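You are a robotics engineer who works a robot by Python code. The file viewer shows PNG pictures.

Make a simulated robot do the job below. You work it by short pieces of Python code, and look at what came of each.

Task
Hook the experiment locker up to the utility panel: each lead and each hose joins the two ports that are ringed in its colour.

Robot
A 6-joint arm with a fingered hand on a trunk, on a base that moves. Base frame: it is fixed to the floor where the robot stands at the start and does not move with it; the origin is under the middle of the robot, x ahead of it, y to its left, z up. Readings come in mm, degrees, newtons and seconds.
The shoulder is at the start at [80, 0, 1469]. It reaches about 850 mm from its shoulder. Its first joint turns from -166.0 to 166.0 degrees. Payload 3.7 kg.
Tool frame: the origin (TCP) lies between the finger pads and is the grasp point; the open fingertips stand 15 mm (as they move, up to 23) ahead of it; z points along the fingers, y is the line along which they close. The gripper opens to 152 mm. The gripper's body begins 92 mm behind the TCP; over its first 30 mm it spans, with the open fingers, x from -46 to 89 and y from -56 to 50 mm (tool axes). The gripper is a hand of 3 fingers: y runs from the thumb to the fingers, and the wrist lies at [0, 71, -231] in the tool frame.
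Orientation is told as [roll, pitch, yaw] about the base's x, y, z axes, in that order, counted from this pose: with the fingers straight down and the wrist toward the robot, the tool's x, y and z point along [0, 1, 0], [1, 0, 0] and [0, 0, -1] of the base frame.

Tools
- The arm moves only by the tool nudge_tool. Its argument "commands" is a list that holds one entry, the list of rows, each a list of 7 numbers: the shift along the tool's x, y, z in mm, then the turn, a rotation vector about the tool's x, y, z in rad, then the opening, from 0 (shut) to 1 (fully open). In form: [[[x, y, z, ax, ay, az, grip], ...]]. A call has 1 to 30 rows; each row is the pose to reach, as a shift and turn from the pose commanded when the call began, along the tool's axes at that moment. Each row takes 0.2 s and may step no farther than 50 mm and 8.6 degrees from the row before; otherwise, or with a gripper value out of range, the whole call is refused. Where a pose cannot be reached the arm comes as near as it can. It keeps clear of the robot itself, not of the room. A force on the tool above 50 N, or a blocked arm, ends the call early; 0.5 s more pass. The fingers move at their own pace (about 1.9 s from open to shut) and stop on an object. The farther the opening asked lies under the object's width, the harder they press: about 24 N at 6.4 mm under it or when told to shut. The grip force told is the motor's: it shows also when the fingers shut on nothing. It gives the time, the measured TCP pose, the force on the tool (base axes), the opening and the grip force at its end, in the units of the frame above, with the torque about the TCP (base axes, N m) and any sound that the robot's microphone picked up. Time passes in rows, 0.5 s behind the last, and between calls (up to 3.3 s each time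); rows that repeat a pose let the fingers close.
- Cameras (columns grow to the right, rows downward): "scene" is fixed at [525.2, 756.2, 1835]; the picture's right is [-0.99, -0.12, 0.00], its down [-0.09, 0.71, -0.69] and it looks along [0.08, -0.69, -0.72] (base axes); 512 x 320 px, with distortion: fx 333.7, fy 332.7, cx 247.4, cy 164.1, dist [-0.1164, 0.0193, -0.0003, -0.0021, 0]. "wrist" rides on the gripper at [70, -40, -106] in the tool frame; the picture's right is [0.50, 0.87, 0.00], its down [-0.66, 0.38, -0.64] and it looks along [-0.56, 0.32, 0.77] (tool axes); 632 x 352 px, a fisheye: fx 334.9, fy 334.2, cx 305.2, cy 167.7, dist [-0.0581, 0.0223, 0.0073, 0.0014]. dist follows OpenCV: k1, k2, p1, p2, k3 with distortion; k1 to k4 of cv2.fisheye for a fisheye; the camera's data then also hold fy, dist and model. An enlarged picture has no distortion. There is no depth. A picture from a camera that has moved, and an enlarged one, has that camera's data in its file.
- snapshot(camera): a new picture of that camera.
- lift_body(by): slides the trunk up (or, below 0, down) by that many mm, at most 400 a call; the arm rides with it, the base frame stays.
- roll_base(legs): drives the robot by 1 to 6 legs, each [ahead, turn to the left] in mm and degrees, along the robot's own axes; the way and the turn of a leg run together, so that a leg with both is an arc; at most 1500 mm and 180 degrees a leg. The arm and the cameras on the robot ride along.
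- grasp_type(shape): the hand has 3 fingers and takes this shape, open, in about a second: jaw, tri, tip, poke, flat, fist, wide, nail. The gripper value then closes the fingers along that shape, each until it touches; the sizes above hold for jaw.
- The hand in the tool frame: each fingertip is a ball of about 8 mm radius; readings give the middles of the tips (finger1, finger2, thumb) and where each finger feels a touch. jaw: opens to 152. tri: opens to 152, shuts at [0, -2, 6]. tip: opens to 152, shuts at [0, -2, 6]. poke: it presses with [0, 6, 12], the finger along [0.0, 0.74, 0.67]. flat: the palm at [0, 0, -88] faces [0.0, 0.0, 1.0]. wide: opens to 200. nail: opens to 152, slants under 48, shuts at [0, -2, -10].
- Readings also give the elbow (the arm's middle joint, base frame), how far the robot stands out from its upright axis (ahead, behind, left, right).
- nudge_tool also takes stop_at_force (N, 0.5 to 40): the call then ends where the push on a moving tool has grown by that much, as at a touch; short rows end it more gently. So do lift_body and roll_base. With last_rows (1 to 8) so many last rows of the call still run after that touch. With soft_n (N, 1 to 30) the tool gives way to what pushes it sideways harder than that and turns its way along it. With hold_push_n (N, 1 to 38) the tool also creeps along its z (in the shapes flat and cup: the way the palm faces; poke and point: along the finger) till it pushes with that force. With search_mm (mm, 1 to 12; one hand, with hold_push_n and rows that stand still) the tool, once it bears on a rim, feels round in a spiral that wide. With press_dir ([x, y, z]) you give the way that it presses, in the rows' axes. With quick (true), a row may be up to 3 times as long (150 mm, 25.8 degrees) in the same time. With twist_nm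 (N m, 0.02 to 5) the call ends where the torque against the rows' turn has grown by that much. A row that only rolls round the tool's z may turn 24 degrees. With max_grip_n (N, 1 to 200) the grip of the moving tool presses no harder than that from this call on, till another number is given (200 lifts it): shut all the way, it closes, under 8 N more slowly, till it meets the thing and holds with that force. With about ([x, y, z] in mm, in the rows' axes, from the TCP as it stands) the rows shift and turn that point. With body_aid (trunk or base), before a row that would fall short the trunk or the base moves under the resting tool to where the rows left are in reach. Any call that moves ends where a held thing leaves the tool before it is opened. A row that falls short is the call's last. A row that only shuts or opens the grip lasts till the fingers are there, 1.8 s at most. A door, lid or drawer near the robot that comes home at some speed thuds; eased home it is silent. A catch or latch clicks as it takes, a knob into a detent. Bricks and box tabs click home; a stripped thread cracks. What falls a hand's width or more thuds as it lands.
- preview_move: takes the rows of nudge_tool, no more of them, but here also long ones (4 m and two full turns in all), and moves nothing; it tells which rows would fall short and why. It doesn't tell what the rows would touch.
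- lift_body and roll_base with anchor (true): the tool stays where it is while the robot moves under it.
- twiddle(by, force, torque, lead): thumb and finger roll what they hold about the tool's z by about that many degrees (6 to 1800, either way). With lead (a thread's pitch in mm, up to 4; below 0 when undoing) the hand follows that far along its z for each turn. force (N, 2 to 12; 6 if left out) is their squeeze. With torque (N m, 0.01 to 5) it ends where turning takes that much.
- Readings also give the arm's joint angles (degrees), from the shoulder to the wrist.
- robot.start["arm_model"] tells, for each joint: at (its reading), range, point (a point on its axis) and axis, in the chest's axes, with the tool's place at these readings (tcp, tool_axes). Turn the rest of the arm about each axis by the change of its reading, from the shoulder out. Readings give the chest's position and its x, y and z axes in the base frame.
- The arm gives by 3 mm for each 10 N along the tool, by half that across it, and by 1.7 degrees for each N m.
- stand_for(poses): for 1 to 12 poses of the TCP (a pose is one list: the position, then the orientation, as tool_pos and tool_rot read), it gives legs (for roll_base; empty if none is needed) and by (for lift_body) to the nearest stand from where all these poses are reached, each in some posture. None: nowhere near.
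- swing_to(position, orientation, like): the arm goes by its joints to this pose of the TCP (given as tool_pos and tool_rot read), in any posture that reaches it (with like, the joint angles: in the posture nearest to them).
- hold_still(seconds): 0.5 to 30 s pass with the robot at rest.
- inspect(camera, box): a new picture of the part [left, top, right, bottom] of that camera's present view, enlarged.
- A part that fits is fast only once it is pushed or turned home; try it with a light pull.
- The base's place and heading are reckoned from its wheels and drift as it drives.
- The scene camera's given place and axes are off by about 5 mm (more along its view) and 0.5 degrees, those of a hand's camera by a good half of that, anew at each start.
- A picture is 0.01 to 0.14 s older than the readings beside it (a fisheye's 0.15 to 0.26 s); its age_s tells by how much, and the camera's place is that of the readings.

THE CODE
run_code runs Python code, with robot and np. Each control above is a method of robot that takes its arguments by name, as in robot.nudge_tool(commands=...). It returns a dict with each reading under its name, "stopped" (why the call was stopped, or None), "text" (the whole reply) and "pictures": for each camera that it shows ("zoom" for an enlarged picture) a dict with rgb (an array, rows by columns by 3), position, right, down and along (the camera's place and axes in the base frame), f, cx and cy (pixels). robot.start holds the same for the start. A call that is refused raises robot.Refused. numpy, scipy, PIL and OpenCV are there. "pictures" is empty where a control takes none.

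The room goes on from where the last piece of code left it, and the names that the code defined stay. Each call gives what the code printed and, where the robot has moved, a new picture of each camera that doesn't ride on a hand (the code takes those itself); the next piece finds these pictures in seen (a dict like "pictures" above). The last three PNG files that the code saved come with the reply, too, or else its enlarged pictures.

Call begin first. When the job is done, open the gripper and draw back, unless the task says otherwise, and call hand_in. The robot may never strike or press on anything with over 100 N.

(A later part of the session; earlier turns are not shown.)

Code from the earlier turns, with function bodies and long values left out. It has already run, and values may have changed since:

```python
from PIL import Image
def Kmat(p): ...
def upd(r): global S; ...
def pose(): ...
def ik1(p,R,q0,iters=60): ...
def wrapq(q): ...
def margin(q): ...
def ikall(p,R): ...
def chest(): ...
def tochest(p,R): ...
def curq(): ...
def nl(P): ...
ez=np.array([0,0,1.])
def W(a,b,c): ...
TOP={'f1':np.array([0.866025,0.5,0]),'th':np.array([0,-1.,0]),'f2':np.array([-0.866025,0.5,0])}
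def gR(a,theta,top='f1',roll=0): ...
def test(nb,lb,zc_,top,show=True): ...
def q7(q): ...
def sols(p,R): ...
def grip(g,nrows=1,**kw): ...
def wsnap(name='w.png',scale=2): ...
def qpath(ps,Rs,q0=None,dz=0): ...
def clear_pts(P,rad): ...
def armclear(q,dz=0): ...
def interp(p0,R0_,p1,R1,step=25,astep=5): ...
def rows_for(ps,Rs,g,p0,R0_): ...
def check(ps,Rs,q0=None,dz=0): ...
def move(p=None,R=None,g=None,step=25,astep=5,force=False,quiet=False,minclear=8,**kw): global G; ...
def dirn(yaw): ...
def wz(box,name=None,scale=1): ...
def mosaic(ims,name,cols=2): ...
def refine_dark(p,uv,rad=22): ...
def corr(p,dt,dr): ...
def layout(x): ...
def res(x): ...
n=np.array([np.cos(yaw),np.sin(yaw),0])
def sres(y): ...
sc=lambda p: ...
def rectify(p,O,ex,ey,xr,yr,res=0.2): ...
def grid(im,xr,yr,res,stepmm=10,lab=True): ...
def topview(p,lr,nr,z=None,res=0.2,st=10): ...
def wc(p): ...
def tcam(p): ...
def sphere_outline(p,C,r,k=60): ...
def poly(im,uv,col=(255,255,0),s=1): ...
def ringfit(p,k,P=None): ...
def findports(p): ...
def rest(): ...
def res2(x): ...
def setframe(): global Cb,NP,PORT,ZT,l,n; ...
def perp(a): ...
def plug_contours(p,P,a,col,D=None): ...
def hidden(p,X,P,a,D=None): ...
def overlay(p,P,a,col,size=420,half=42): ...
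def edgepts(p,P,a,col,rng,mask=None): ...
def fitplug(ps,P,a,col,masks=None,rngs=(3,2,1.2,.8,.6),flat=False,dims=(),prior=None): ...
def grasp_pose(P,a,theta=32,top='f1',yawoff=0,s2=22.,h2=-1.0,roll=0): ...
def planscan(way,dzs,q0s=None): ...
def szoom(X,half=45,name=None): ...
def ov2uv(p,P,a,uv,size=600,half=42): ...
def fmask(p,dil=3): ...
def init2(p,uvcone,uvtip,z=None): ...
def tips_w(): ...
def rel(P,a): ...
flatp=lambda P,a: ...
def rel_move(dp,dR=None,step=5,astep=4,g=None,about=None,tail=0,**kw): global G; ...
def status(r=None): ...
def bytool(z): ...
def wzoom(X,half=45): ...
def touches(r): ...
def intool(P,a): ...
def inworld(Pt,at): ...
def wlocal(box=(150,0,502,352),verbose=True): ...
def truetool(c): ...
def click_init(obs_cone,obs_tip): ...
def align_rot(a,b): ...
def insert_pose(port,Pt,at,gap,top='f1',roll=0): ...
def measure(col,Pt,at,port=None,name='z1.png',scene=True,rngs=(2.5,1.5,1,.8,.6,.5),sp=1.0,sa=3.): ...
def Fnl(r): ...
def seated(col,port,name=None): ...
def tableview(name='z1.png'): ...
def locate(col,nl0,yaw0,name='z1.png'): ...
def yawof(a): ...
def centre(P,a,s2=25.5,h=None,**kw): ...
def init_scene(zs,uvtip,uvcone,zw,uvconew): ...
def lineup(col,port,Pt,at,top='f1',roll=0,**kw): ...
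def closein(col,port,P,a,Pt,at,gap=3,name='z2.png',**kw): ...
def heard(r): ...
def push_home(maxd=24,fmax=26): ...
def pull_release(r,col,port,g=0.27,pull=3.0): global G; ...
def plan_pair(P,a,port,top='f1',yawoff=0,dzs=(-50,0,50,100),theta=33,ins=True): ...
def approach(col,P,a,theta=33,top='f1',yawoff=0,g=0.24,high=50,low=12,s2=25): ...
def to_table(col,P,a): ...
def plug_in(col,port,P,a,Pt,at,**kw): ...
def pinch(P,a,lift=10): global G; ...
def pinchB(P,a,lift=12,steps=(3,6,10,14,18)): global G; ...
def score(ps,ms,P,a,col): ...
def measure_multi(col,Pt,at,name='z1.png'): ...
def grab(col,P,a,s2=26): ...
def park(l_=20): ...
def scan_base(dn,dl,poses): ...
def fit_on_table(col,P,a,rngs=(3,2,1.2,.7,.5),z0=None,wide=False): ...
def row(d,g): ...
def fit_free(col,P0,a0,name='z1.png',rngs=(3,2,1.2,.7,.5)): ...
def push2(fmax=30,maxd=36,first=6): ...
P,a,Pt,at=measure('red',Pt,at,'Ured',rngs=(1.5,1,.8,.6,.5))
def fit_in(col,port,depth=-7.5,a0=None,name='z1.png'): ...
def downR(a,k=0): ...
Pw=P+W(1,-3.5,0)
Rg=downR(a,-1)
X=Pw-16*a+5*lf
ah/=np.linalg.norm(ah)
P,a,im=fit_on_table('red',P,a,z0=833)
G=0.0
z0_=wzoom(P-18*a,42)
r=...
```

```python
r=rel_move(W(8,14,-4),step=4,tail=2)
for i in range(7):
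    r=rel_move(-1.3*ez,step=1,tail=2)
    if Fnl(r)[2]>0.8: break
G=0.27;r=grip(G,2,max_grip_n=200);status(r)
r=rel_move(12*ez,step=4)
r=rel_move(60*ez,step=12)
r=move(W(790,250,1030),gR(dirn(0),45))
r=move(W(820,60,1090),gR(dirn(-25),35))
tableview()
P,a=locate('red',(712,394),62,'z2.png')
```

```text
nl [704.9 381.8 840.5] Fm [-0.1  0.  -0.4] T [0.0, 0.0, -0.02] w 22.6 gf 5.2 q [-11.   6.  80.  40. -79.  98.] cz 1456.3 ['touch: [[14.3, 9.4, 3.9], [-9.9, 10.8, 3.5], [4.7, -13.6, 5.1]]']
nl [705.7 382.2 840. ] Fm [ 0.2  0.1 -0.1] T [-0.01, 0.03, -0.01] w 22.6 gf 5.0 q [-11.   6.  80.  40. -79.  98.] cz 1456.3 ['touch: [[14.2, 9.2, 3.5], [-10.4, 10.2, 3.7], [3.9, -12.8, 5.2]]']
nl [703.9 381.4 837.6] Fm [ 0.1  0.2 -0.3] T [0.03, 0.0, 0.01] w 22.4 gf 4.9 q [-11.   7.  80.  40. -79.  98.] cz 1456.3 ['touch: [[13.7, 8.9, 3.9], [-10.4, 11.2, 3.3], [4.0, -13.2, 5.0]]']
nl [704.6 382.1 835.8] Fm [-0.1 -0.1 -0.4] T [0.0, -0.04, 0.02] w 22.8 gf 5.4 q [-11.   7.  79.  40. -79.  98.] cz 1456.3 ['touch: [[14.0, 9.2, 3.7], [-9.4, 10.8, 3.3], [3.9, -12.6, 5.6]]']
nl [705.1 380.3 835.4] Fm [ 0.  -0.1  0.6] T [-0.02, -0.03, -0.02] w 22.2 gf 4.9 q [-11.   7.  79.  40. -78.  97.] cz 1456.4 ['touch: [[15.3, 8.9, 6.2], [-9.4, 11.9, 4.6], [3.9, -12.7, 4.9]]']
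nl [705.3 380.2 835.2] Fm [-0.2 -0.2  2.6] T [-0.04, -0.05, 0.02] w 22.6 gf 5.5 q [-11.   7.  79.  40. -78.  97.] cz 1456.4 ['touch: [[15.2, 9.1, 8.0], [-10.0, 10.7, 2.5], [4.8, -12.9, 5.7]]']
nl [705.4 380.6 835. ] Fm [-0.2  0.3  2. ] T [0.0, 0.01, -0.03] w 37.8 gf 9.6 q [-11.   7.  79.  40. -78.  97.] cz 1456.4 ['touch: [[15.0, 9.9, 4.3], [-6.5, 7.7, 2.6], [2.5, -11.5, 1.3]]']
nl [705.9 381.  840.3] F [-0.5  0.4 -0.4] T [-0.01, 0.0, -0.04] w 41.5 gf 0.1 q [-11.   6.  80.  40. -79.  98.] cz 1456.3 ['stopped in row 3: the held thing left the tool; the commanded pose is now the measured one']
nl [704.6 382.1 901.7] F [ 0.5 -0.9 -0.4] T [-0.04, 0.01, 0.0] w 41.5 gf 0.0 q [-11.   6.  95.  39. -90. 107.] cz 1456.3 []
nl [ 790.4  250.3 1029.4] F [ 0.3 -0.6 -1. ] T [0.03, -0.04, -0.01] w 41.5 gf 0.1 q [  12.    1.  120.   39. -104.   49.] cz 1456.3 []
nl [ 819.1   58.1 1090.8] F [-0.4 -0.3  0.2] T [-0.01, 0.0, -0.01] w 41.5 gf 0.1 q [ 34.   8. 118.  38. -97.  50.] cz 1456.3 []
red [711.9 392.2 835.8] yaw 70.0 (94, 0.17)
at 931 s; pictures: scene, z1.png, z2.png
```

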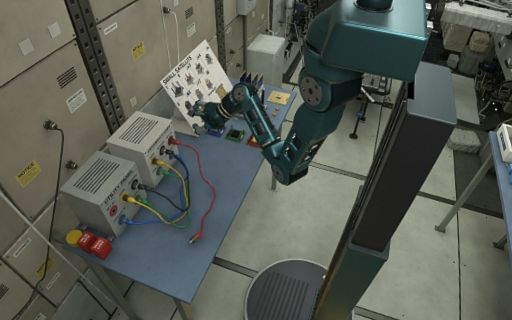

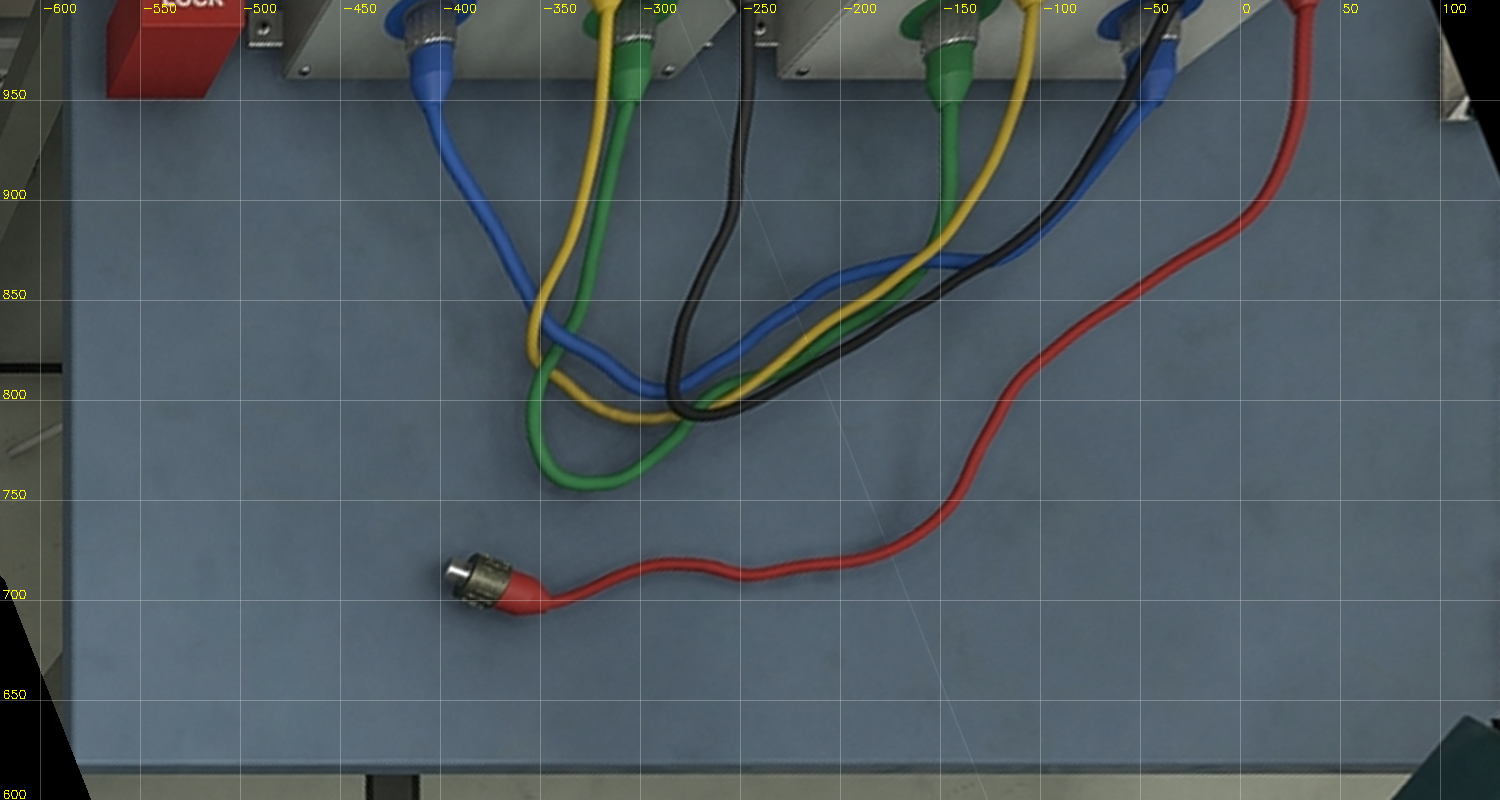

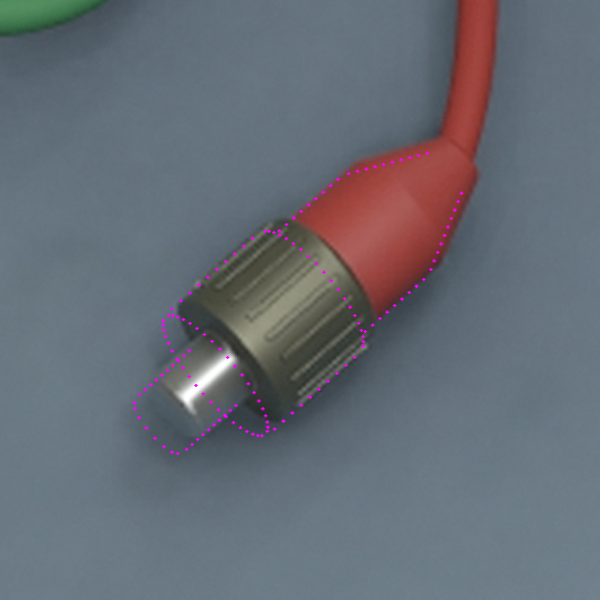

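```python
P,a=locate('red',(711,388),70,'z2.png')
plan_pair(P,a,'Ured','f1',0,(0,20),33,ins=False)
r=move(W(790,280,1050),gR(dirn(10),33))
r=upd(robot.lift_body(by=18));status(r)
r=move(W(725,345,990),gR(dirn(40),34))
r=move(W(705,362,925),gR(dirn(60),33),step=15)
P,a=approach('red',P+W(1,-4,0),a,theta=33,yawoff=0,g=0.22,high=40,low=12)
```

```text
red [710.9 389.4 835.8] yaw 70.1 (133, 0.1)
cz 1456 [  12.    7.   75.   36. -112.  -34.] {'ok': True, 'margin': np.float64(2.6), 'clear': array([272., 192., 124.,  83.,  29.,  97.]), 'qend': array([  12.,    8.,   72.,   35., -110.,  -36.])} maxstep 9.0
cz 1476 [  12.    8.   69.   35. -108.  -38.] {'ok': True, 'margin': np.float64(6.7), 'clear': array([289., 203., 124.,  83.,  29.,  97.]), 'qend': array([  12.,    9.,   65.,   35., -106.,  -39.])} maxstep 11.0
nl [ 789.3  282.1 1048.3] F [0.4 0.5 0.7] T [-0.01, -0.01, 0.01] w 41.5 gf 0.0 q [ 12.  -4. 122.  44. -97.  35.] cz 1456.3 []
nl [ 790.7  282.5 1065.6] F [ 0.1  0.4 -0.3] T [-0.02, 0.0, -0.01] w 41.5 gf 0.1 q [ 12.  -4. 122.  44. -97.  35.] cz 1471.5 []
nl [723.1 343.8 990.5] F [-0.1 -0.4  0.9] T [0.03, -0.01, 0.01] w 41.5 gf 0.0 q [  13.   -6.  108.   47. -108.    2.] cz 1471.5 []
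nl [706.4 361.9 927.1] F [ 0.7 -0.1 -0.4] T [0.0, -0.02, -0.02] w 41.5 gf 0.1 q [  13.    2.   85.   41. -110.  -24.] cz 1471.5 []
nl [703.8 363.3 882.9] F [-0.2 -0.1 -0.1] T [0.03, -0.03, 0.0] w 33.3 gf 0.1 q [  12.    9.   65.   34. -107.  -40.] cz 1471.4 []
nl [702.9 362.6 871.2] F [-0.6 -0.3  0.2] T [0.0, -0.04, 0.0] w 33.4 gf 0.0 q [  12.   10.   61.   34. -104.  -41.] cz 1471.5 []
nl [703.7 362.2 857.4] F [-0.  -0.3 -0.3] T [-0.02, 0.01, 0.01] w 33.4 gf 0.1 q [  12.   12.   56.   33. -101.  -43.] cz 1471.4 []
plug [712.7 385.4 832.8] yaw 69.9 (67, 87) tips rel [[-6.4, 0.3, 41.4], [-27.5, -21.2, 10.9], [-26.6, 21.0, 10.8]]
at 941 s; pictures: scene, z2.png, z1.png
```

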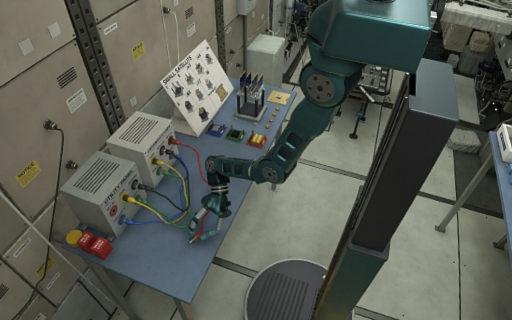

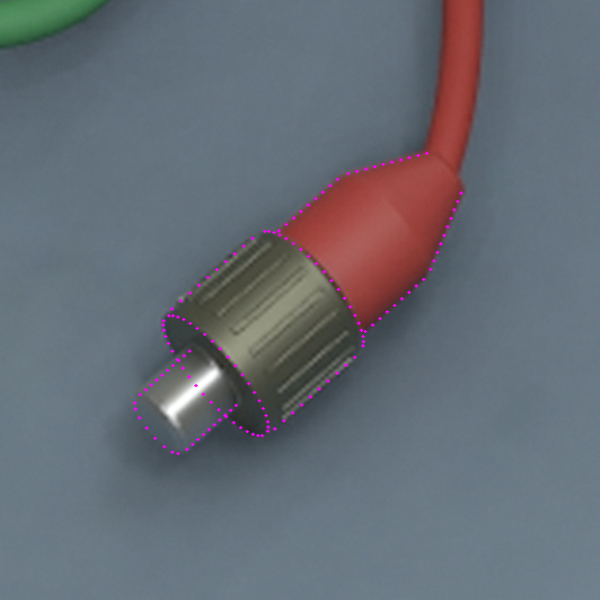

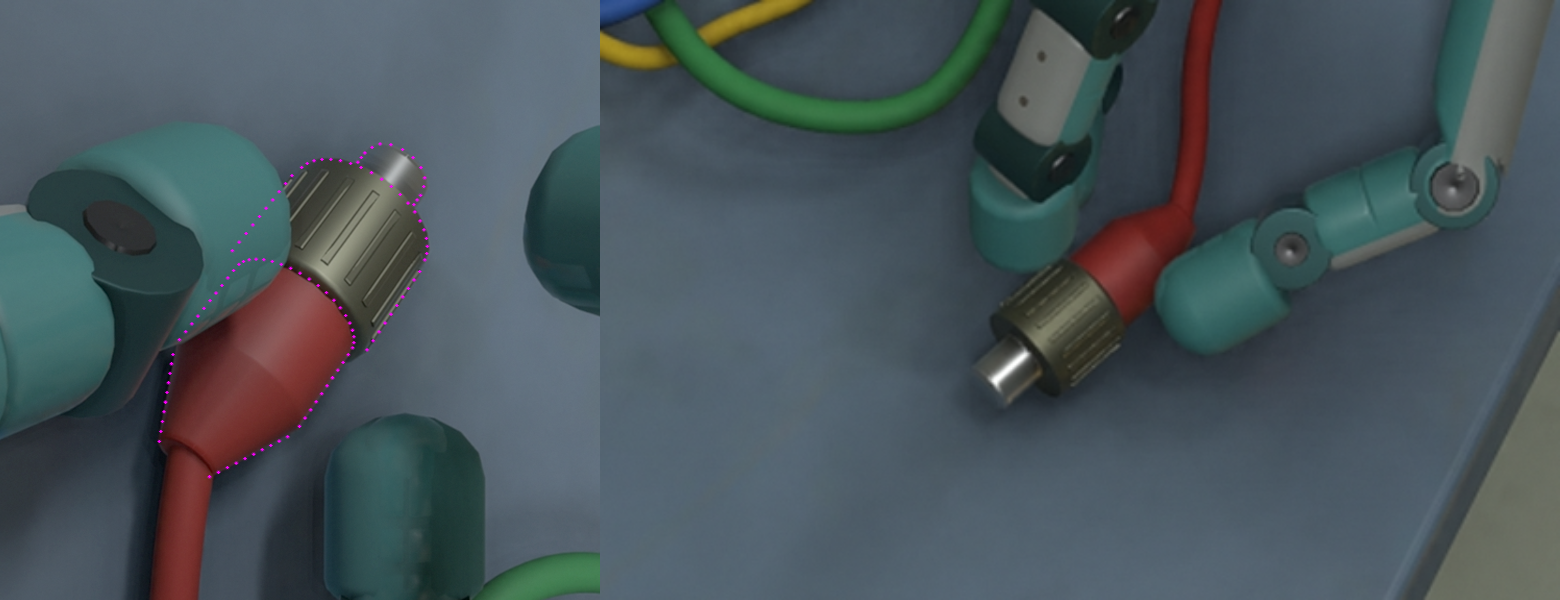

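```python
centre(P,a,s2=26.5,h=4)
P,a,im0=fit_on_table('red',P,a,z0=833)
m=rel(P,a)[1:].mean(0)
if abs(m[1])>1.2 or abs(m[0]+26.5)>1.5: centre(P,a,s2=26.5,h=3)
P,a,im=to_table('red',P,a)
mosaic([im0,im,szoom(P-20*a,60)],'z1.png',3)
print([np.round(nl(t_),1) for t_ in tips_w()])
```

```text
nl [703.6 362.3 851.6] F [ 0.2 -0.7  0.4] T [-0.01, 0.03, -0.01] w 33.4 gf 0.0 q [ 12.  12.  53.  33. -99. -44.] cz 1471.4 []
plug [713.  384.9 832.4] yaw 70.7 (85, 100) tips rel [[-5.8, 1.0, 35.9], [-27.2, -20.2, 5.4], [-25.7, 22.0, 5.3]]
nl [703.5 362.  851.4] Fm [ 0.  -0.5  2.5] T [0.04, 0.03, -0.04] w 27.0 gf 1.7 q [ 12.  13.  53.  33. -99. -44.] cz 1471.4 ['touch: [-, -, [-6.4, -15.6, 6.3]]']
nl [703.4 364.  845.9] Fm [0.3 0.  0.2] T [0.0, 0.0, 0.0] w 26.2 gf 0.6 q [ 12.  14.  50.  33. -97. -45.] cz 1471.4 ['touch: [-, [-17.0, 3.4, 6.7], [-4.4, -16.3, 8.1]]']
nl [704.7 363.8 843. ] Fm [0.  0.3 1. ] T [-0.01, 0.0, 0.01] w 26.2 gf 0.7 q [ 12.  14.  50.  33. -97. -46.] cz 1471.5 ['touch: [-, [-15.5, 3.8, 6.4], [-5.4, -14.8, 6.4]]']
nl [704.2 363.4 842.6] Fm [-0.1 -0.2  0.6] T [0.01, 0.03, -0.03] w 26.2 gf 0.4 q [ 12.  14.  49.  33. -96. -46.] cz 1471.4 ['touch: [-, [-15.0, 3.3, 6.4], [-3.8, -15.1, 5.6]]']
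nl [703.1 362.7 841.6] Fm [-0.8  0.7  2.7] T [0.03, 0.02, -0.02] w 26.2 gf 0.6 q [ 12.  14.  48.  33. -96. -46.] cz 1471.5 ['touch: [-, [-17.9, 6.3, 7.0], [-4.1, -19.9, 12.6]]']
nl [703.1 362.4 841.4] Fm [-0.5  1.8  6.3] T [0.06, 0.03, 0.03] w 26.2 gf 0.2 q [ 12.  15.  47.  33. -96. -47.] cz 1472.3 ['touch: [-, [-21.3, 8.4, 8.9], [-3.6, -19.8, 13.2]]']
plug [710.  386.1 832.6] yaw 73.7 (63, 82) tips rel [[-9.8, -1.1, 21.8], [-26.9, -18.1, -2.8], [-24.2, 18.9, -3.0]]
[array([708.3, 376.4, 854.4]), array([719.8, 355.1, 829.8]), array([685.1, 368.2, 829.6])]
at 949 s; pictures: scene, z1.png
```

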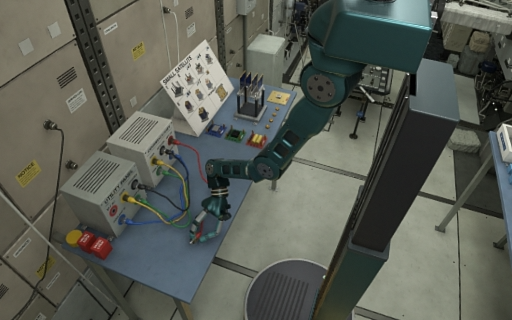

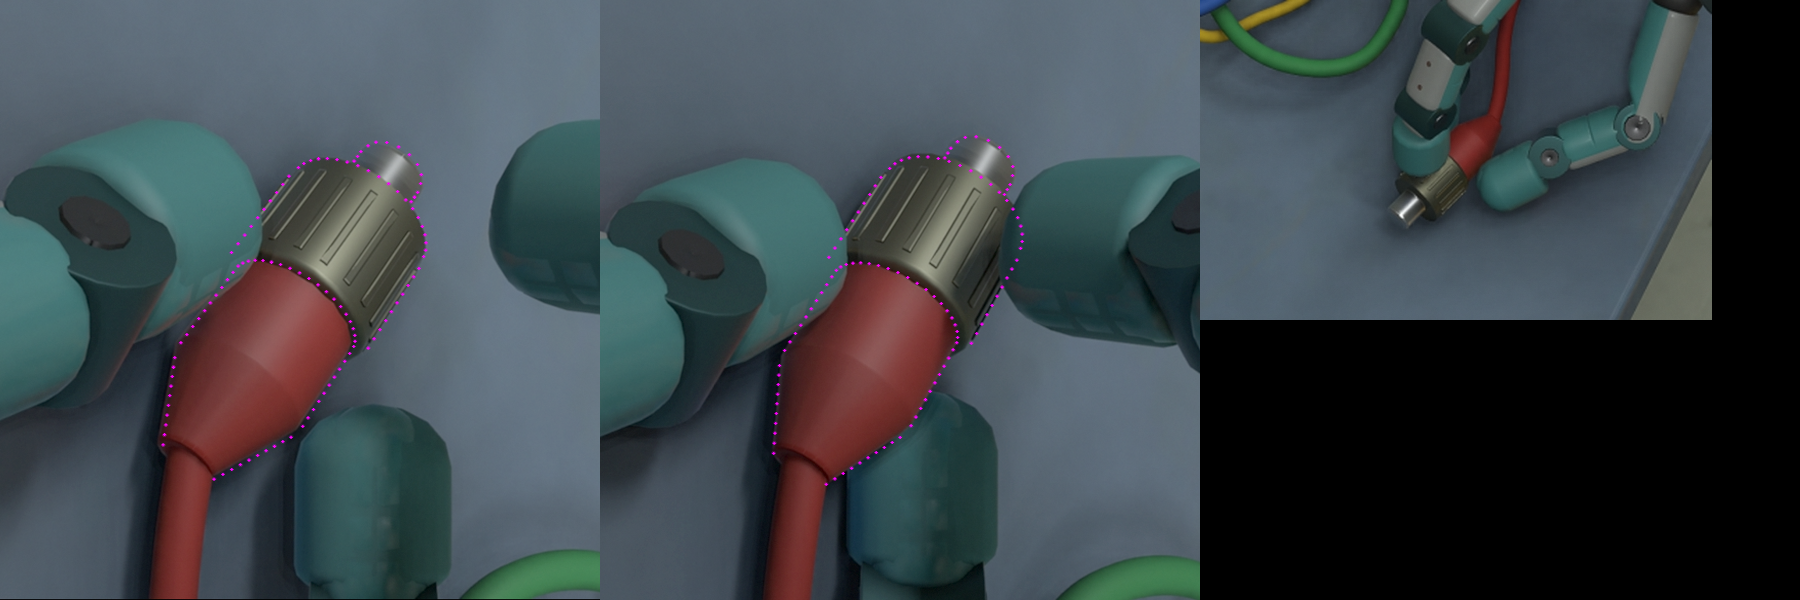

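```python
G=0.148;r=grip(G,4,max_grip_n=200);status(r);print(r['fingertips'])
z2_=wzoom(P-15*a,40)
r=rel_move(13*ez,step=3,tail=2);print(r['fingertips'])
z3_=wzoom(P-15*a+10*ez,40)
mosaic([z2_,z3_,szoom(P-20*a+10*ez,50)],'z1.png',3)
```

```text
nl [704.1 362.9 840.6] Fm [-0.2  0.5  5. ] T [0.05, 0.01, -0.02] w 24.5 gf 7.0 q [ 12.  15.  46.  33. -96. -47.] cz 1472.3 ['touch: [[6.8, 3.8, 10.4], [-13.7, 6.0, 5.8], [-2.4, -14.5, 7.4]]']
[[10.2, 5.7, 2.1], [-17.6, 9.5, 4.8], [-0.1, -19.3, 5.2]]
nl [704.5 363.7 851.2] Fm [-0.3 -0.  -0.5] T [-0.02, 0.03, 0.02] w 25.3 gf 4.3 q [ 12.  13.  53.  33. -99. -44.] cz 1472.5 ['touch: [-, [-12.8, 4.7, 3.6], [-2.1, -14.2, 5.0]]']
[[11.2, 5.6, 2.9], [-17.6, 9.5, 4.8], [-0.4, -19.5, 5.6]]
at 953 s; pictures: scene, z1.png
```

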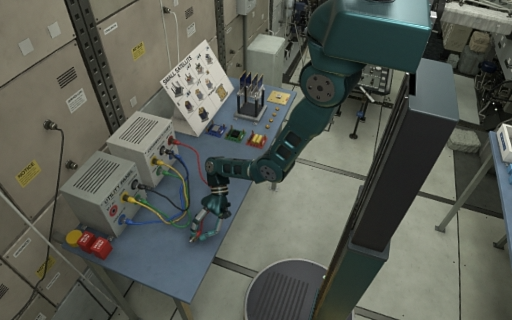

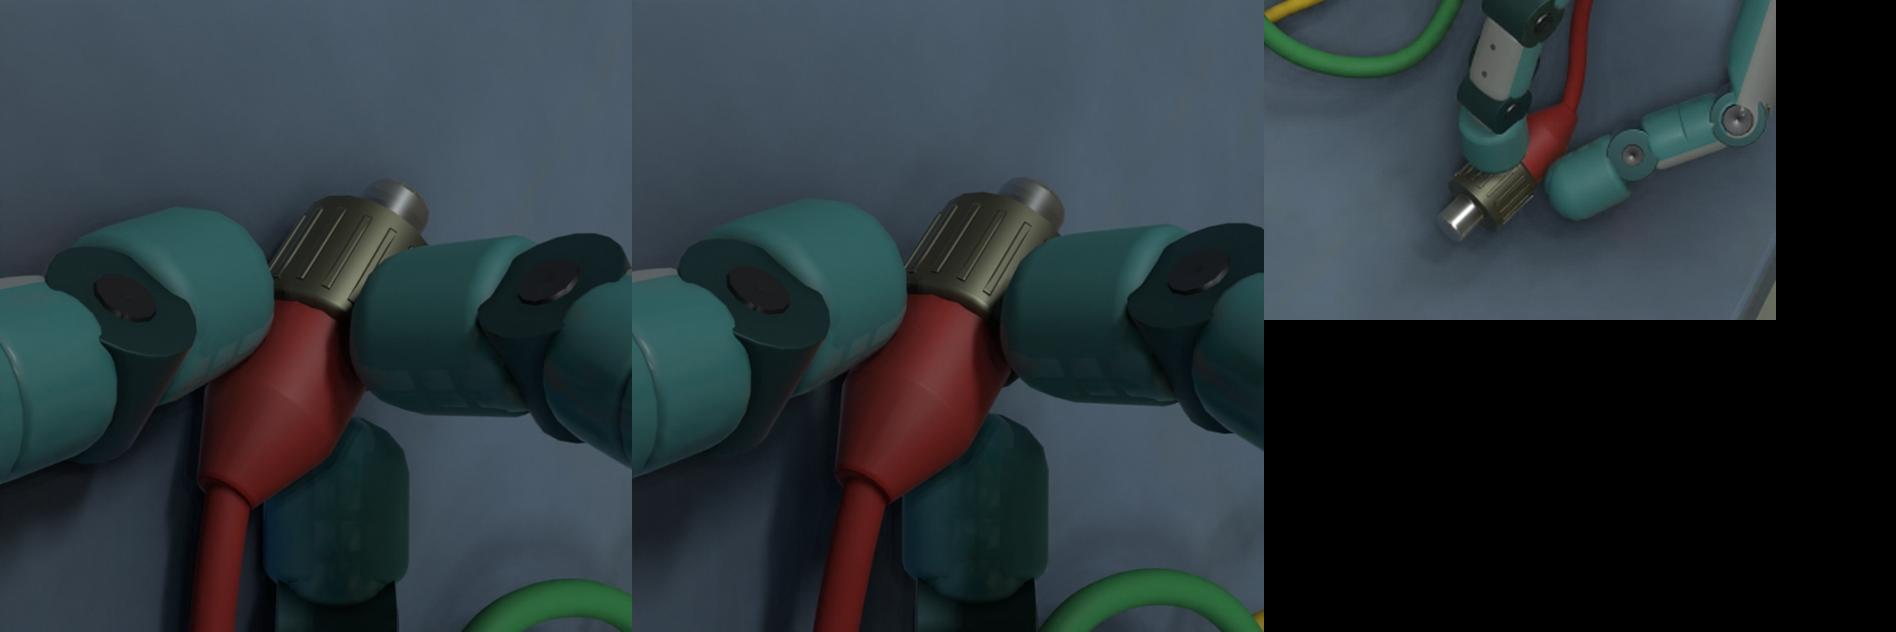

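```python
for f_ in (6,10,14):
    G=0.0;r=grip(0.0,4,max_grip_n=f_);status(r);print(r['fingertips'])
r=rel_move(W(0,0,42),dR=ez*np.radians(-7),step=10)
if not r['stopped']: r=move(W(725,370,975),gR(dirn(48),30),step=15)
if not r['stopped']: r=move(W(800,390,1015),gR(dirn(38),26),step=15)
if not r['stopped']: r=move(W(855,415,1005),gR(dirn(33),24),step=15)
rest();print(r['fingertips'])
P,a,Pt,at=measure_multi('red',Pt,at)
print('depth',Pt@TOP['f1'])
```

```text
nl [704.6 363.8 851.2] Fm [ 0.   0.  -0.4] T [0.01, 0.01, 0.01] w 24.0 gf 2.7 q [ 12.  13.  53.  33. -99. -44.] cz 1472.5 ['touch: [-, [-13.7, 4.3, 4.6], [-2.3, -14.7, 6.0]]']
[[13.9, 8.1, 4.8], [-16.7, 10.2, 6.1], [-0.4, -19.6, 6.0]]
nl [704.5 363.7 851.2] Fm [ 0.1  0.  -0.3] T [-0.01, -0.02, -0.01] w 23.5 gf 4.8 q [ 12.  13.  53.  33. -99. -44.] cz 1472.5 ['touch: [-, [-11.8, 4.6, 5.2], [-1.5, -13.7, 5.7]]']
[[10.5, 6.1, 4.5], [-16.7, 10.2, 6.1], [-0.4, -19.6, 6.0]]
nl [704.5 363.7 851.2] Fm [-0.1  0.2 -0.3] T [0.0, 0.02, -0.04] w 21.6 gf 10.2 q [ 12.  13.  53.  33. -99. -44.] cz 1472.5 ['touch: [[4.2, 3.3, 7.0], [-11.5, 4.9, 4.4], [-2.5, -14.1, 5.4]]']
[[9.0, 5.3, 1.9], [-16.5, 8.8, 5.3], [-0.3, -18.9, 5.7]]
nl [704.5 362.6 894.4] F [-0.2 -0.7 -0.6] T [0.01, 0.0, 0.04] w 21.3 gf 9.7 q [  13.    4.   74.   38. -106.  -32.] cz 1472.5 ['touch: [[3.1, 2.1, 5.1], [-11.8, 4.8, 5.0], [-1.3, -13.8, 5.1]]']
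nl [724.4 371.  974. ] F [-0.7 -0.3 -0.7] T [0.0, 0.0, 0.04] w 22.0 gf 9.9 q [  11.   -4.   99.   48. -106.   -7.] cz 1472.5 ['touch: [[4.5, 2.0, 5.8], [-11.6, 4.8, 4.6], [-1.2, -13.3, 4.6]]']
nl [ 801.   389.1 1015.7] F [-0.5  0.6 -0.4] T [-0.02, 0.01, 0.01] w 22.1 gf 10.6 q [  4.   2.  99.  51. -95.   5.] cz 1472.5 ['touch: [[3.4, 2.2, 6.0], [-13.2, 6.2, 4.8], [-0.9, -13.7, 4.8]]']
nl [ 854.6  415.7 1004.9] F [-0.4  0.4 -0.2] T [0.01, -0.02, -0.01] w 22.2 gf 9.7 q [ -2.   8.  88.  51. -82.   7.] cz 1472.5 ['touch: [[3.1, 1.8, 5.6], [-12.4, 6.5, 5.0], [-0.9, -12.7, 4.9]]']
[[8.9, 5.5, 2.0], [-16.2, 8.8, 5.0], [-0.3, -18.9, 5.7]]
ports ['Ured', 'Uyellow', 'Ublack', 'Lyellow'] shift [ 0.1  0.2 -0.8] [-0.05, -0.07, 0.09] res 0.09
39 [(np.int64(51), np.int64(65)), (np.int64(46), np.int64(80))] [ 3.7  2.3 28.5] [41.9 17.8 89. ]
38 [(np.int64(51), np.int64(64)), (np.int64(45), np.int64(80))] [ 3.7  2.3 28.5] [42.  17.8 89. ]
37 [(np.int64(50), np.int64(66)), (np.int64(46), np.int64(81))] [ 3.7  2.3 28.5] [42.  17.9 89. ]
37 [(np.int64(50), np.int64(65)), (np.int64(45), np.int64(80))] [ 3.7  2.3 28.5] [42.  17.8 89. ]
depth 4.3593822480458835
at 964 s; pictures: scene, z1.png
```

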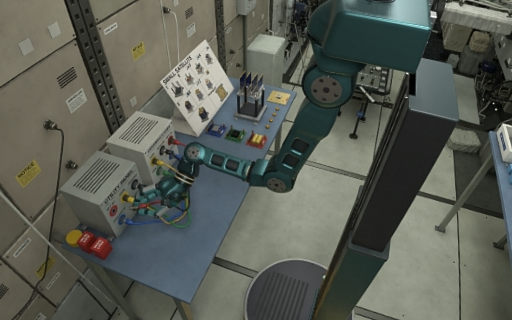

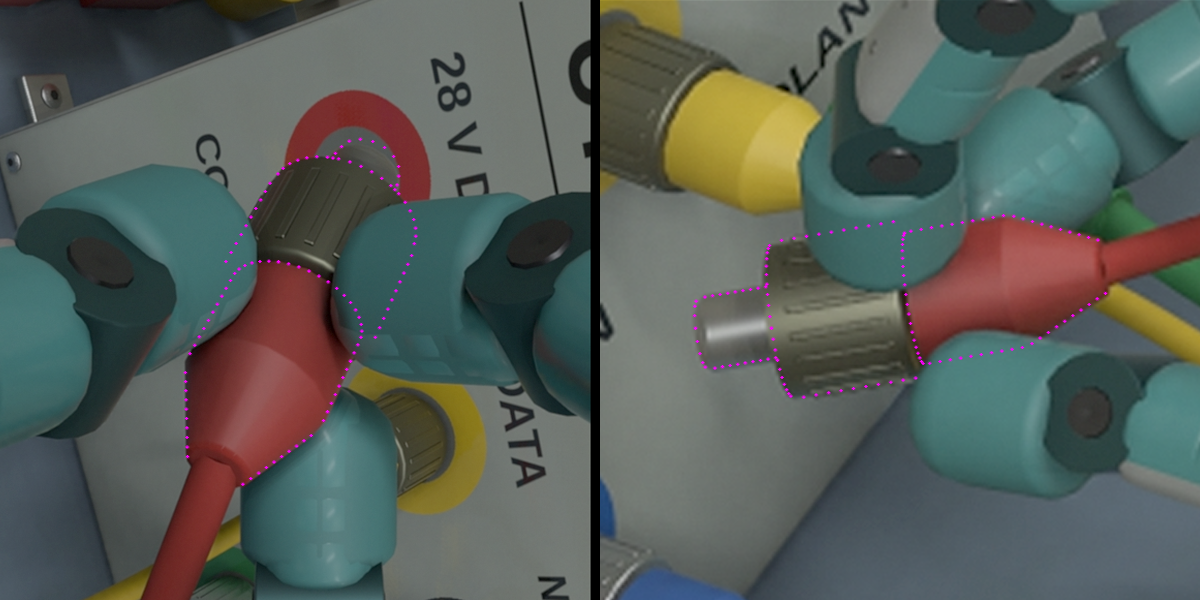

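```python
r=upd(robot.lift_body(by=-55,anchor=True));status(r)
r=grip(0.0,4,max_grip_n=20);status(r);rest()
P,a,Pt,at=measure('red',Pt,at,None,'z2.png')
p1,R1=insert_pose('Ured',Pt,at,22); r=move(p1-28*n+45*ez,R1,step=15)
P,a,Pt,at=lineup('red','Ured',Pt,at)
print('depth',Pt@TOP['f1'])
```

```text
nl [ 854.4  415.8 1005.3] F [0.6 0.8 0.2] T [0.03, 0.02, -0.01] w 22.5 gf 9.8 q [ -2.   9.  98.  50. -89.  16.] cz 1419.5 ['touch: [[3.2, 2.9, 5.5], [-12.9, 5.9, 4.0], [-1.2, -13.2, 5.9]]']
nl [ 853.6  414.9 1003.7] Fm [ 0.2 -0.1 -0.5] T [0.01, -0.01, 0.01] w 22.9 gf 13.7 q [ -2.   9.  98.  50. -89.  16.] cz 1419.4 ['touch: [[4.0, 3.5, 5.8], [-12.4, 6.5, 4.4], [-1.4, -12.3, 4.7]]']
ports ['Ured', 'Uyellow', 'Ublack', 'Lyellow'] shift [0.6 0.6 0.1] [-0.0, 0.04, 0.08] res 0.18
plug [877.4 430.4 996.2] [80.1 59.7  4.7] (132, 0.09) in hand [ 3.6  2.1 28.3] [42.2 16.6 89.1]
nl [890.4 440.5 997.6] F [-0.  -0.6 -0.3] T [0.0, 0.0, 0.01] w 22.6 gf 13.8 q [-24.   9.  98.  16. -58.  66.] cz 1419.4 ['touch: [[3.6, 3.6, 5.6], [-13.0, 5.3, 4.8], [-1.3, -13.0, 4.7]]']
nl [890.5 436.9 959.8] F [0.5 0.2 0.4] T [-0.01, 0.0, 0.02] w 22.6 gf 13.7 q [-24.   9.  90.  18. -51.  63.] cz 1419.4 ['touch: [[3.2, 3.6, 6.3], [-13.3, 5.8, 5.1], [-1.3, -13.7, 5.6]]']
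nl [918.9 441.6 952.5] F [ 0.1 -0.3 -0.5] T [0.02, -0.01, 0.01] w 22.6 gf 14.3 q [-23.  13.  82.  20. -48.  60.] cz 1419.4 ['touch: [[2.8, 3.0, 5.5], [-13.1, 6.1, 5.6], [-0.3, -12.7, 5.2]]']
ports ['Ured', 'Ublack'] shift [-0.4  0.5 -0.4] [-0.03, -0.02, -0.01] res 0.02
plug [944.  440.8 943.2] [99.9 -3.2 -4.4] (111, 0.07) in hand [ 3.3  1.5 27.3] [37.3 17.1 91.2]
tip-port [-11.4   2.5  -0.1] face-port [-22.1   2.9   0.4]
depth 3.6446103211352368
at 972 s; pictures: scene, z2.png, z1.png
```

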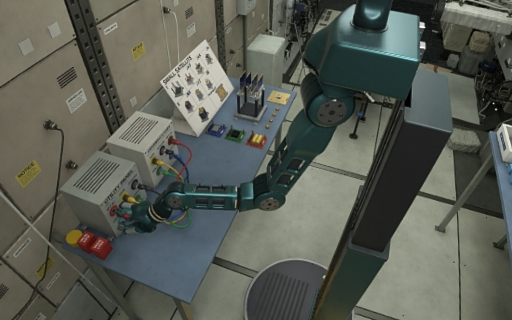

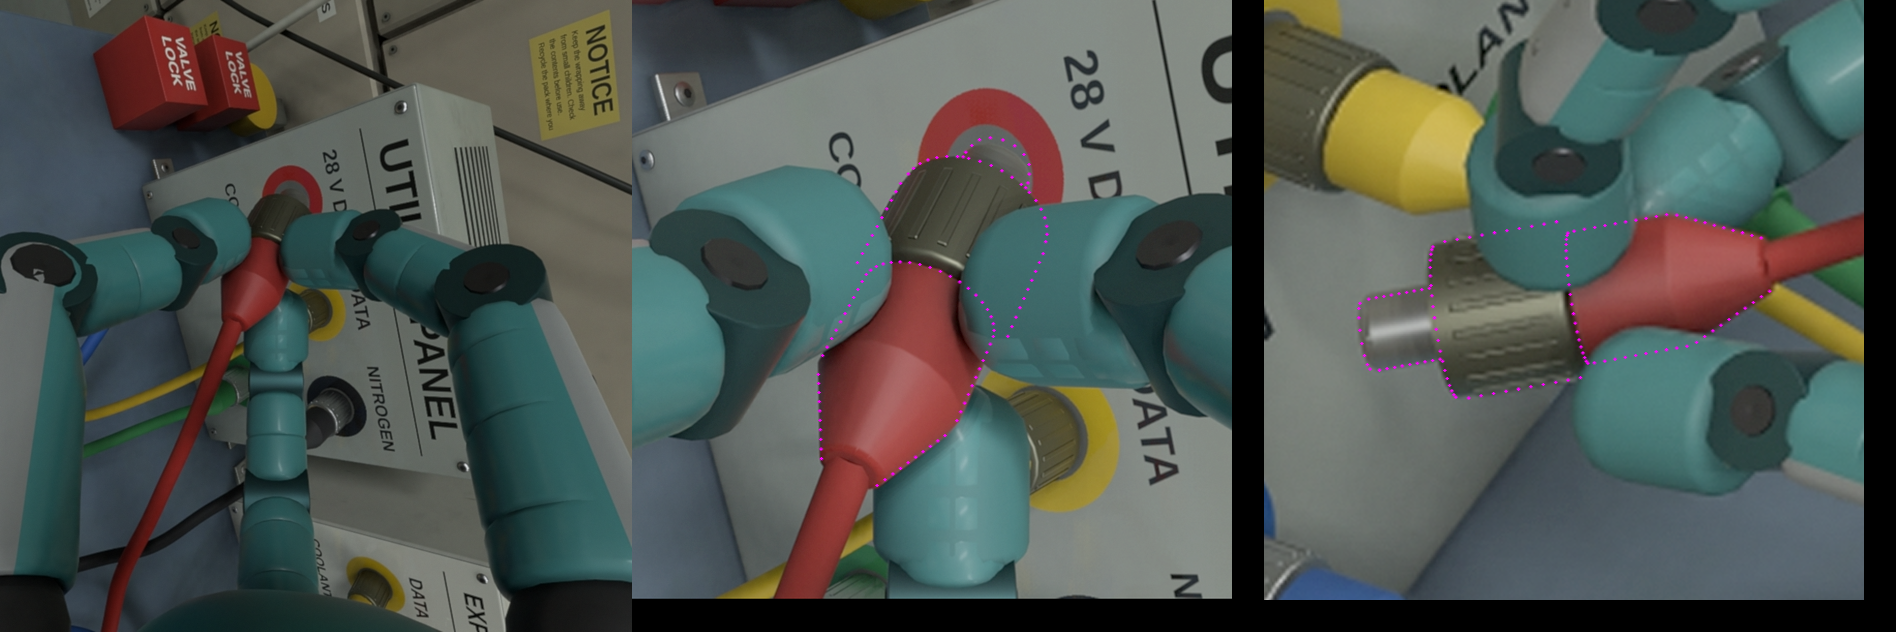

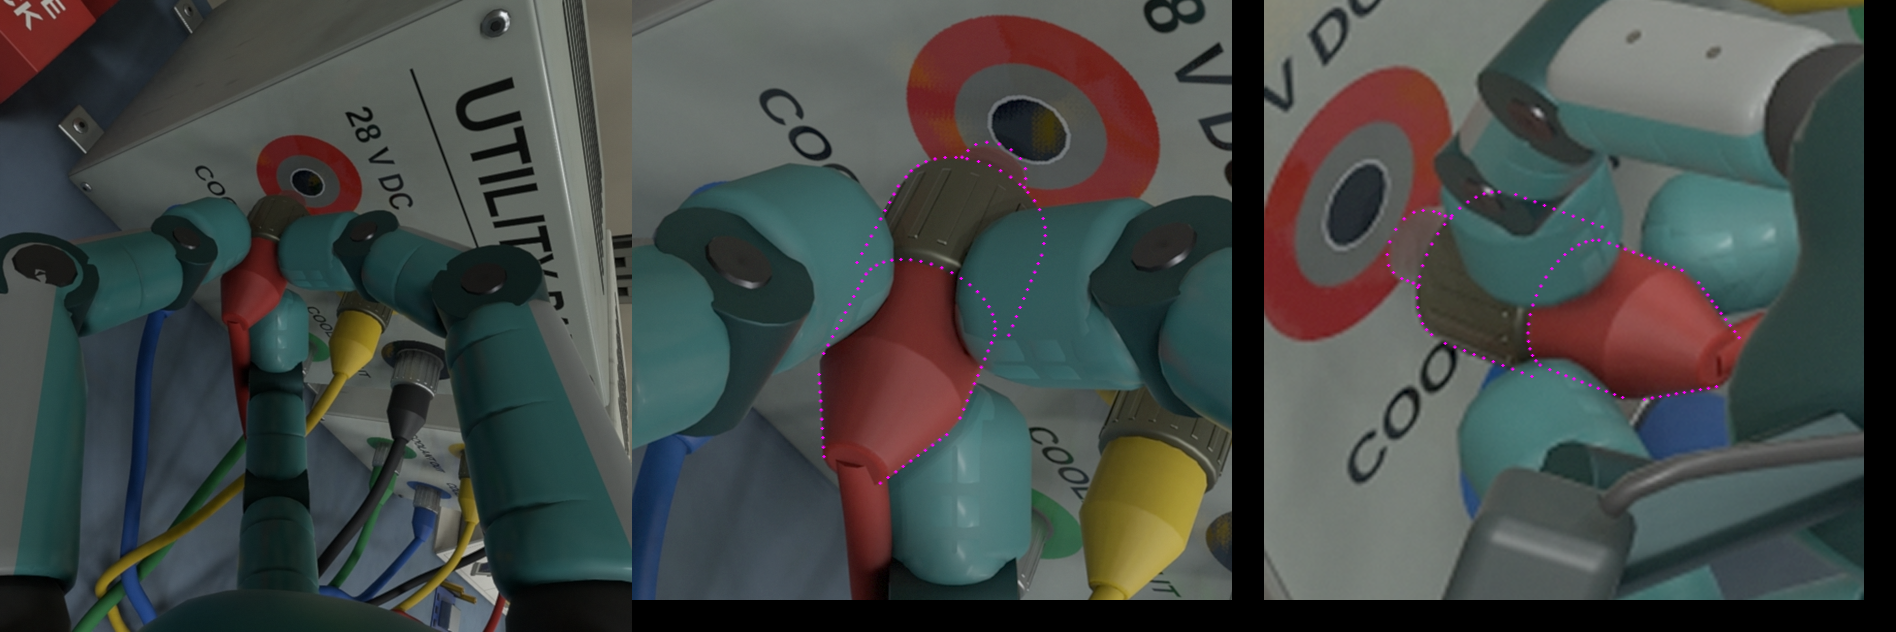

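```python
P,a,Pt,at=closein('red','Ured',P,a,Pt,at)
print('depth',Pt@TOP['f1'])
```

```text
nl [926.3 437.7 948.6] Fm [-0.4 -0.  -0.3] T [-0.03, 0.0, 0.0] w 22.6 gf 13.5 q [-21.  14.  80.  25. -45.  52.] cz 1419.4 ['touch: [[3.1, 4.0, 5.7], [-12.0, 5.9, 5.2], [-1.1, -13.2, 4.6]]']
ports ['Ured', 'Ublack'] shift [-0.3  1.4  2.2] [-0.01, 0.1, 0.05] res 0.04
plug [952.7 438.2 942.7] [100.   -0.   -0.7] (109, 0.08) in hand [ 2.9  1.6 27.7] [36.4 17.  91.6]
tip-port [-2.6  0.3 -0.2] face-port [-13.4   0.3  -0.1]
depth 3.316671591271782
at 973 s; pictures: scene, z2.png
```

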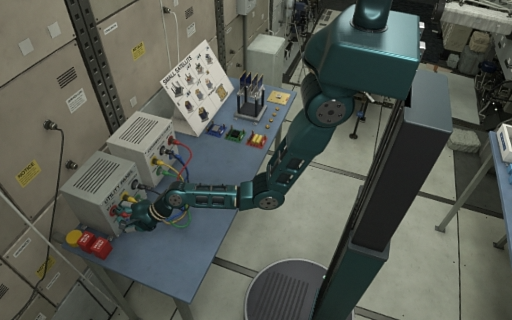

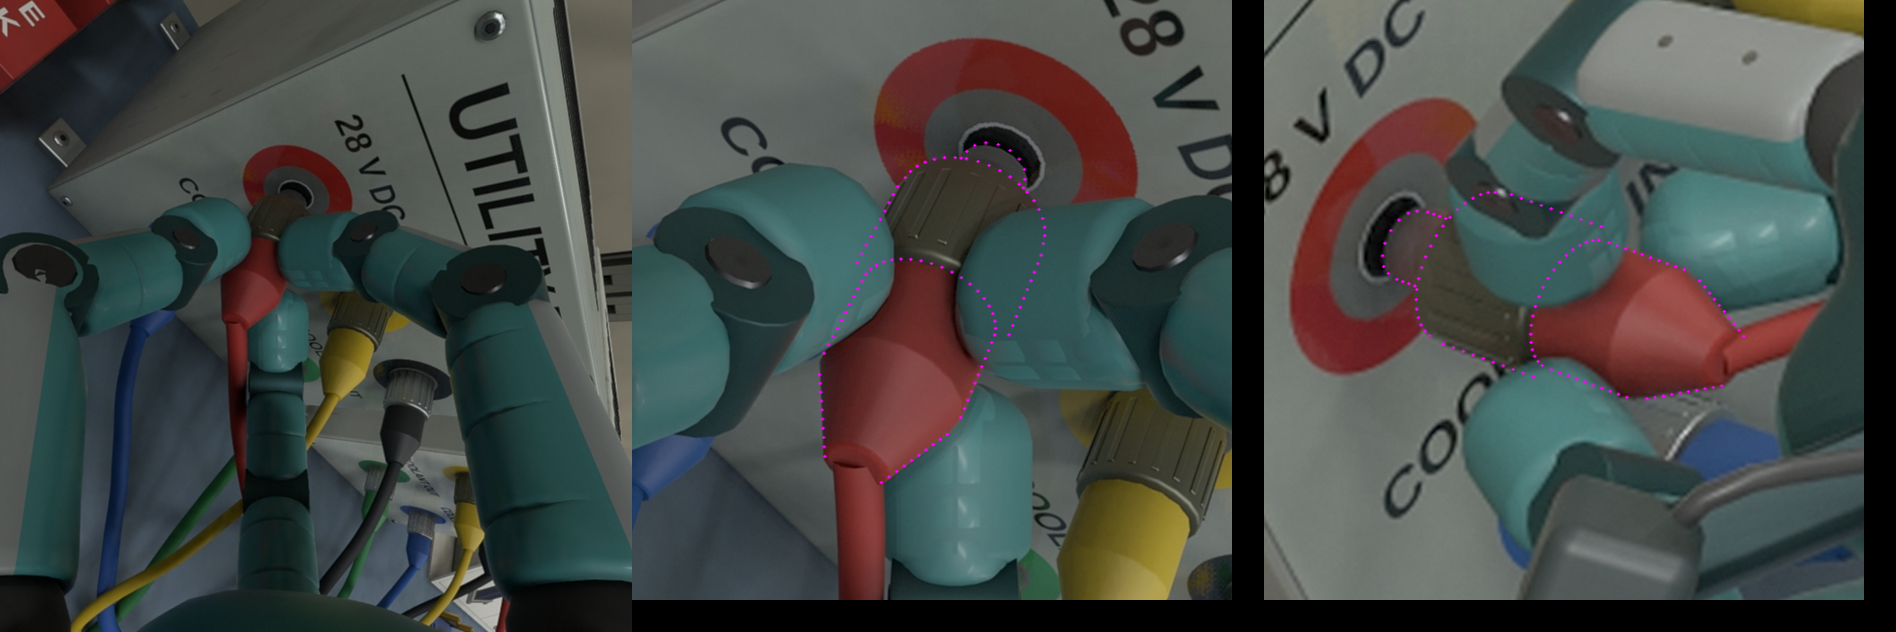

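```python
r=rel_move(W(8,-0.2,-0.3),step=1,tail=3)
P,a,tt,RR=fit_in('red','Ured',depth=-7.5)
print('true tcp',nl(tt))
```

```text
nl [929.7 438.5 950.5] Fm [-8.3 -0.1  0.7] T [0.05, 0.08, 0.01] w 21.8 gf 20.1 q [-21.  14.  78.  25. -45.  52.] cz 1420.3 ['touch: [[2.5, 3.1, 6.8], [-11.9, 5.7, 5.2], [-1.9, -12.9, 4.6]]']
ports ['Ured', 'Ublack'] shift [-0.3  0.1 -0.2] [-0.02, 0.01, -0.03] res 0.01
16 face-port [-11.1   1.    0.6] axis [100.    2.    1.5] (107, 0.08)
12 face-port [-11.1   1.1   0.7] axis [100.    1.9   1.6] (105, 0.09)
-4 face-port [-5.9  0.6  0.2] axis [99.7  7.  -2.1] (71, 0.08)
tips rel [[-20.25694352119614, 0.37120418344466627, 13.845014859134617], [-25.66986345835065, -15.469380494155754, -3.8644790586971953], [-23.58482519410033, 15.312627257459582, -1.9881490727661364]]
true tcp [929.4 438.6 950.3]
at 975 s; pictures: scene, z1.png
```

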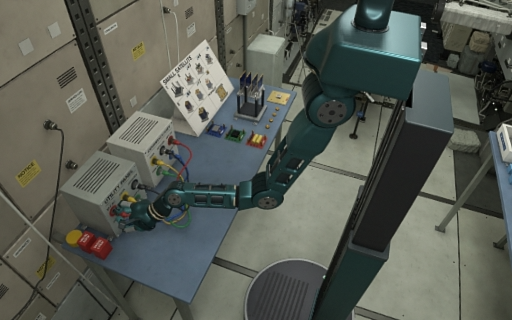

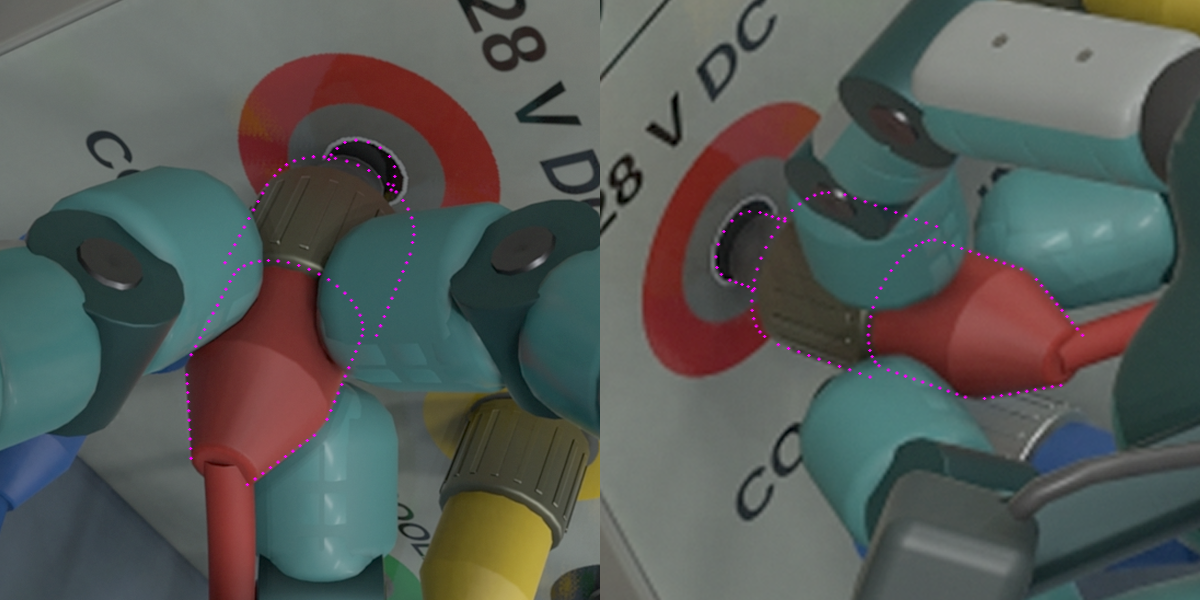

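```python
P,a,Pt,at=measure('red',Pt,at,'Ured','z2.png',rngs=(2,1.5,1,.8,.6,.5))
r=rel_move(W(-6,0,0),step=2,tail=1)
r=rel_move(W(0,0,1.3),step=2,tail=3)
P,a,Pt,at=measure('red',Pt,at,'Ured','z1.png',rngs=(2,1.5,1,.8,.6,.5))
```

```text
ports ['Ured', 'Ublack'] shift [-0.3  0.1 -0.2] [-0.02, 0.01, -0.04] res 0.02
plug [955.1 438.9 943.3] [99.9  3.1  2.3] (106, 0.08) in hand [ 4.2  1.1 26.2] [40.5 16.1 90. ]
tip-port [-0.3  1.3  0.7] face-port [-11.1   1.    0.5]
nl [928.1 438.2 948.1] F [-0.5 -0.6  0.6] T [0.01, 0.02, 0.01] w 21.5 gf 14.6 q [-21.  14.  79.  25. -45.  52.] cz 1419.5 ['touch: [[2.7, 1.6, 5.4], [-11.9, 6.6, 5.3], [-1.5, -13.2, 5.2]]']
nl [928.2 437.  951.4] Fm [0.1 0.  0.2] T [0.0, 0.03, -0.01] w 21.5 gf 14.1 q [-21.  14.  80.  25. -45.  52.] cz 1419.5 ['touch: [[3.6, 2.2, 5.1], [-11.9, 6.1, 4.9], [-2.3, -13.3, 4.5]]']
ports ['Ured', 'Ublack'] shift [-0.2  1.2 -0.3] [0.0, -0.06, 0.03] res 0.03
plug [954.6 438.9 943.9] [99.8  4.7  3.6] (102, 0.08) in hand [ 4.5  0.9 27.2] [42.  15.  89.5]
tip-port [-0.8  1.6  1.5] face-port [-11.5   1.1   1.1]
at 977 s; pictures: scene, z2.png, z1.png
```

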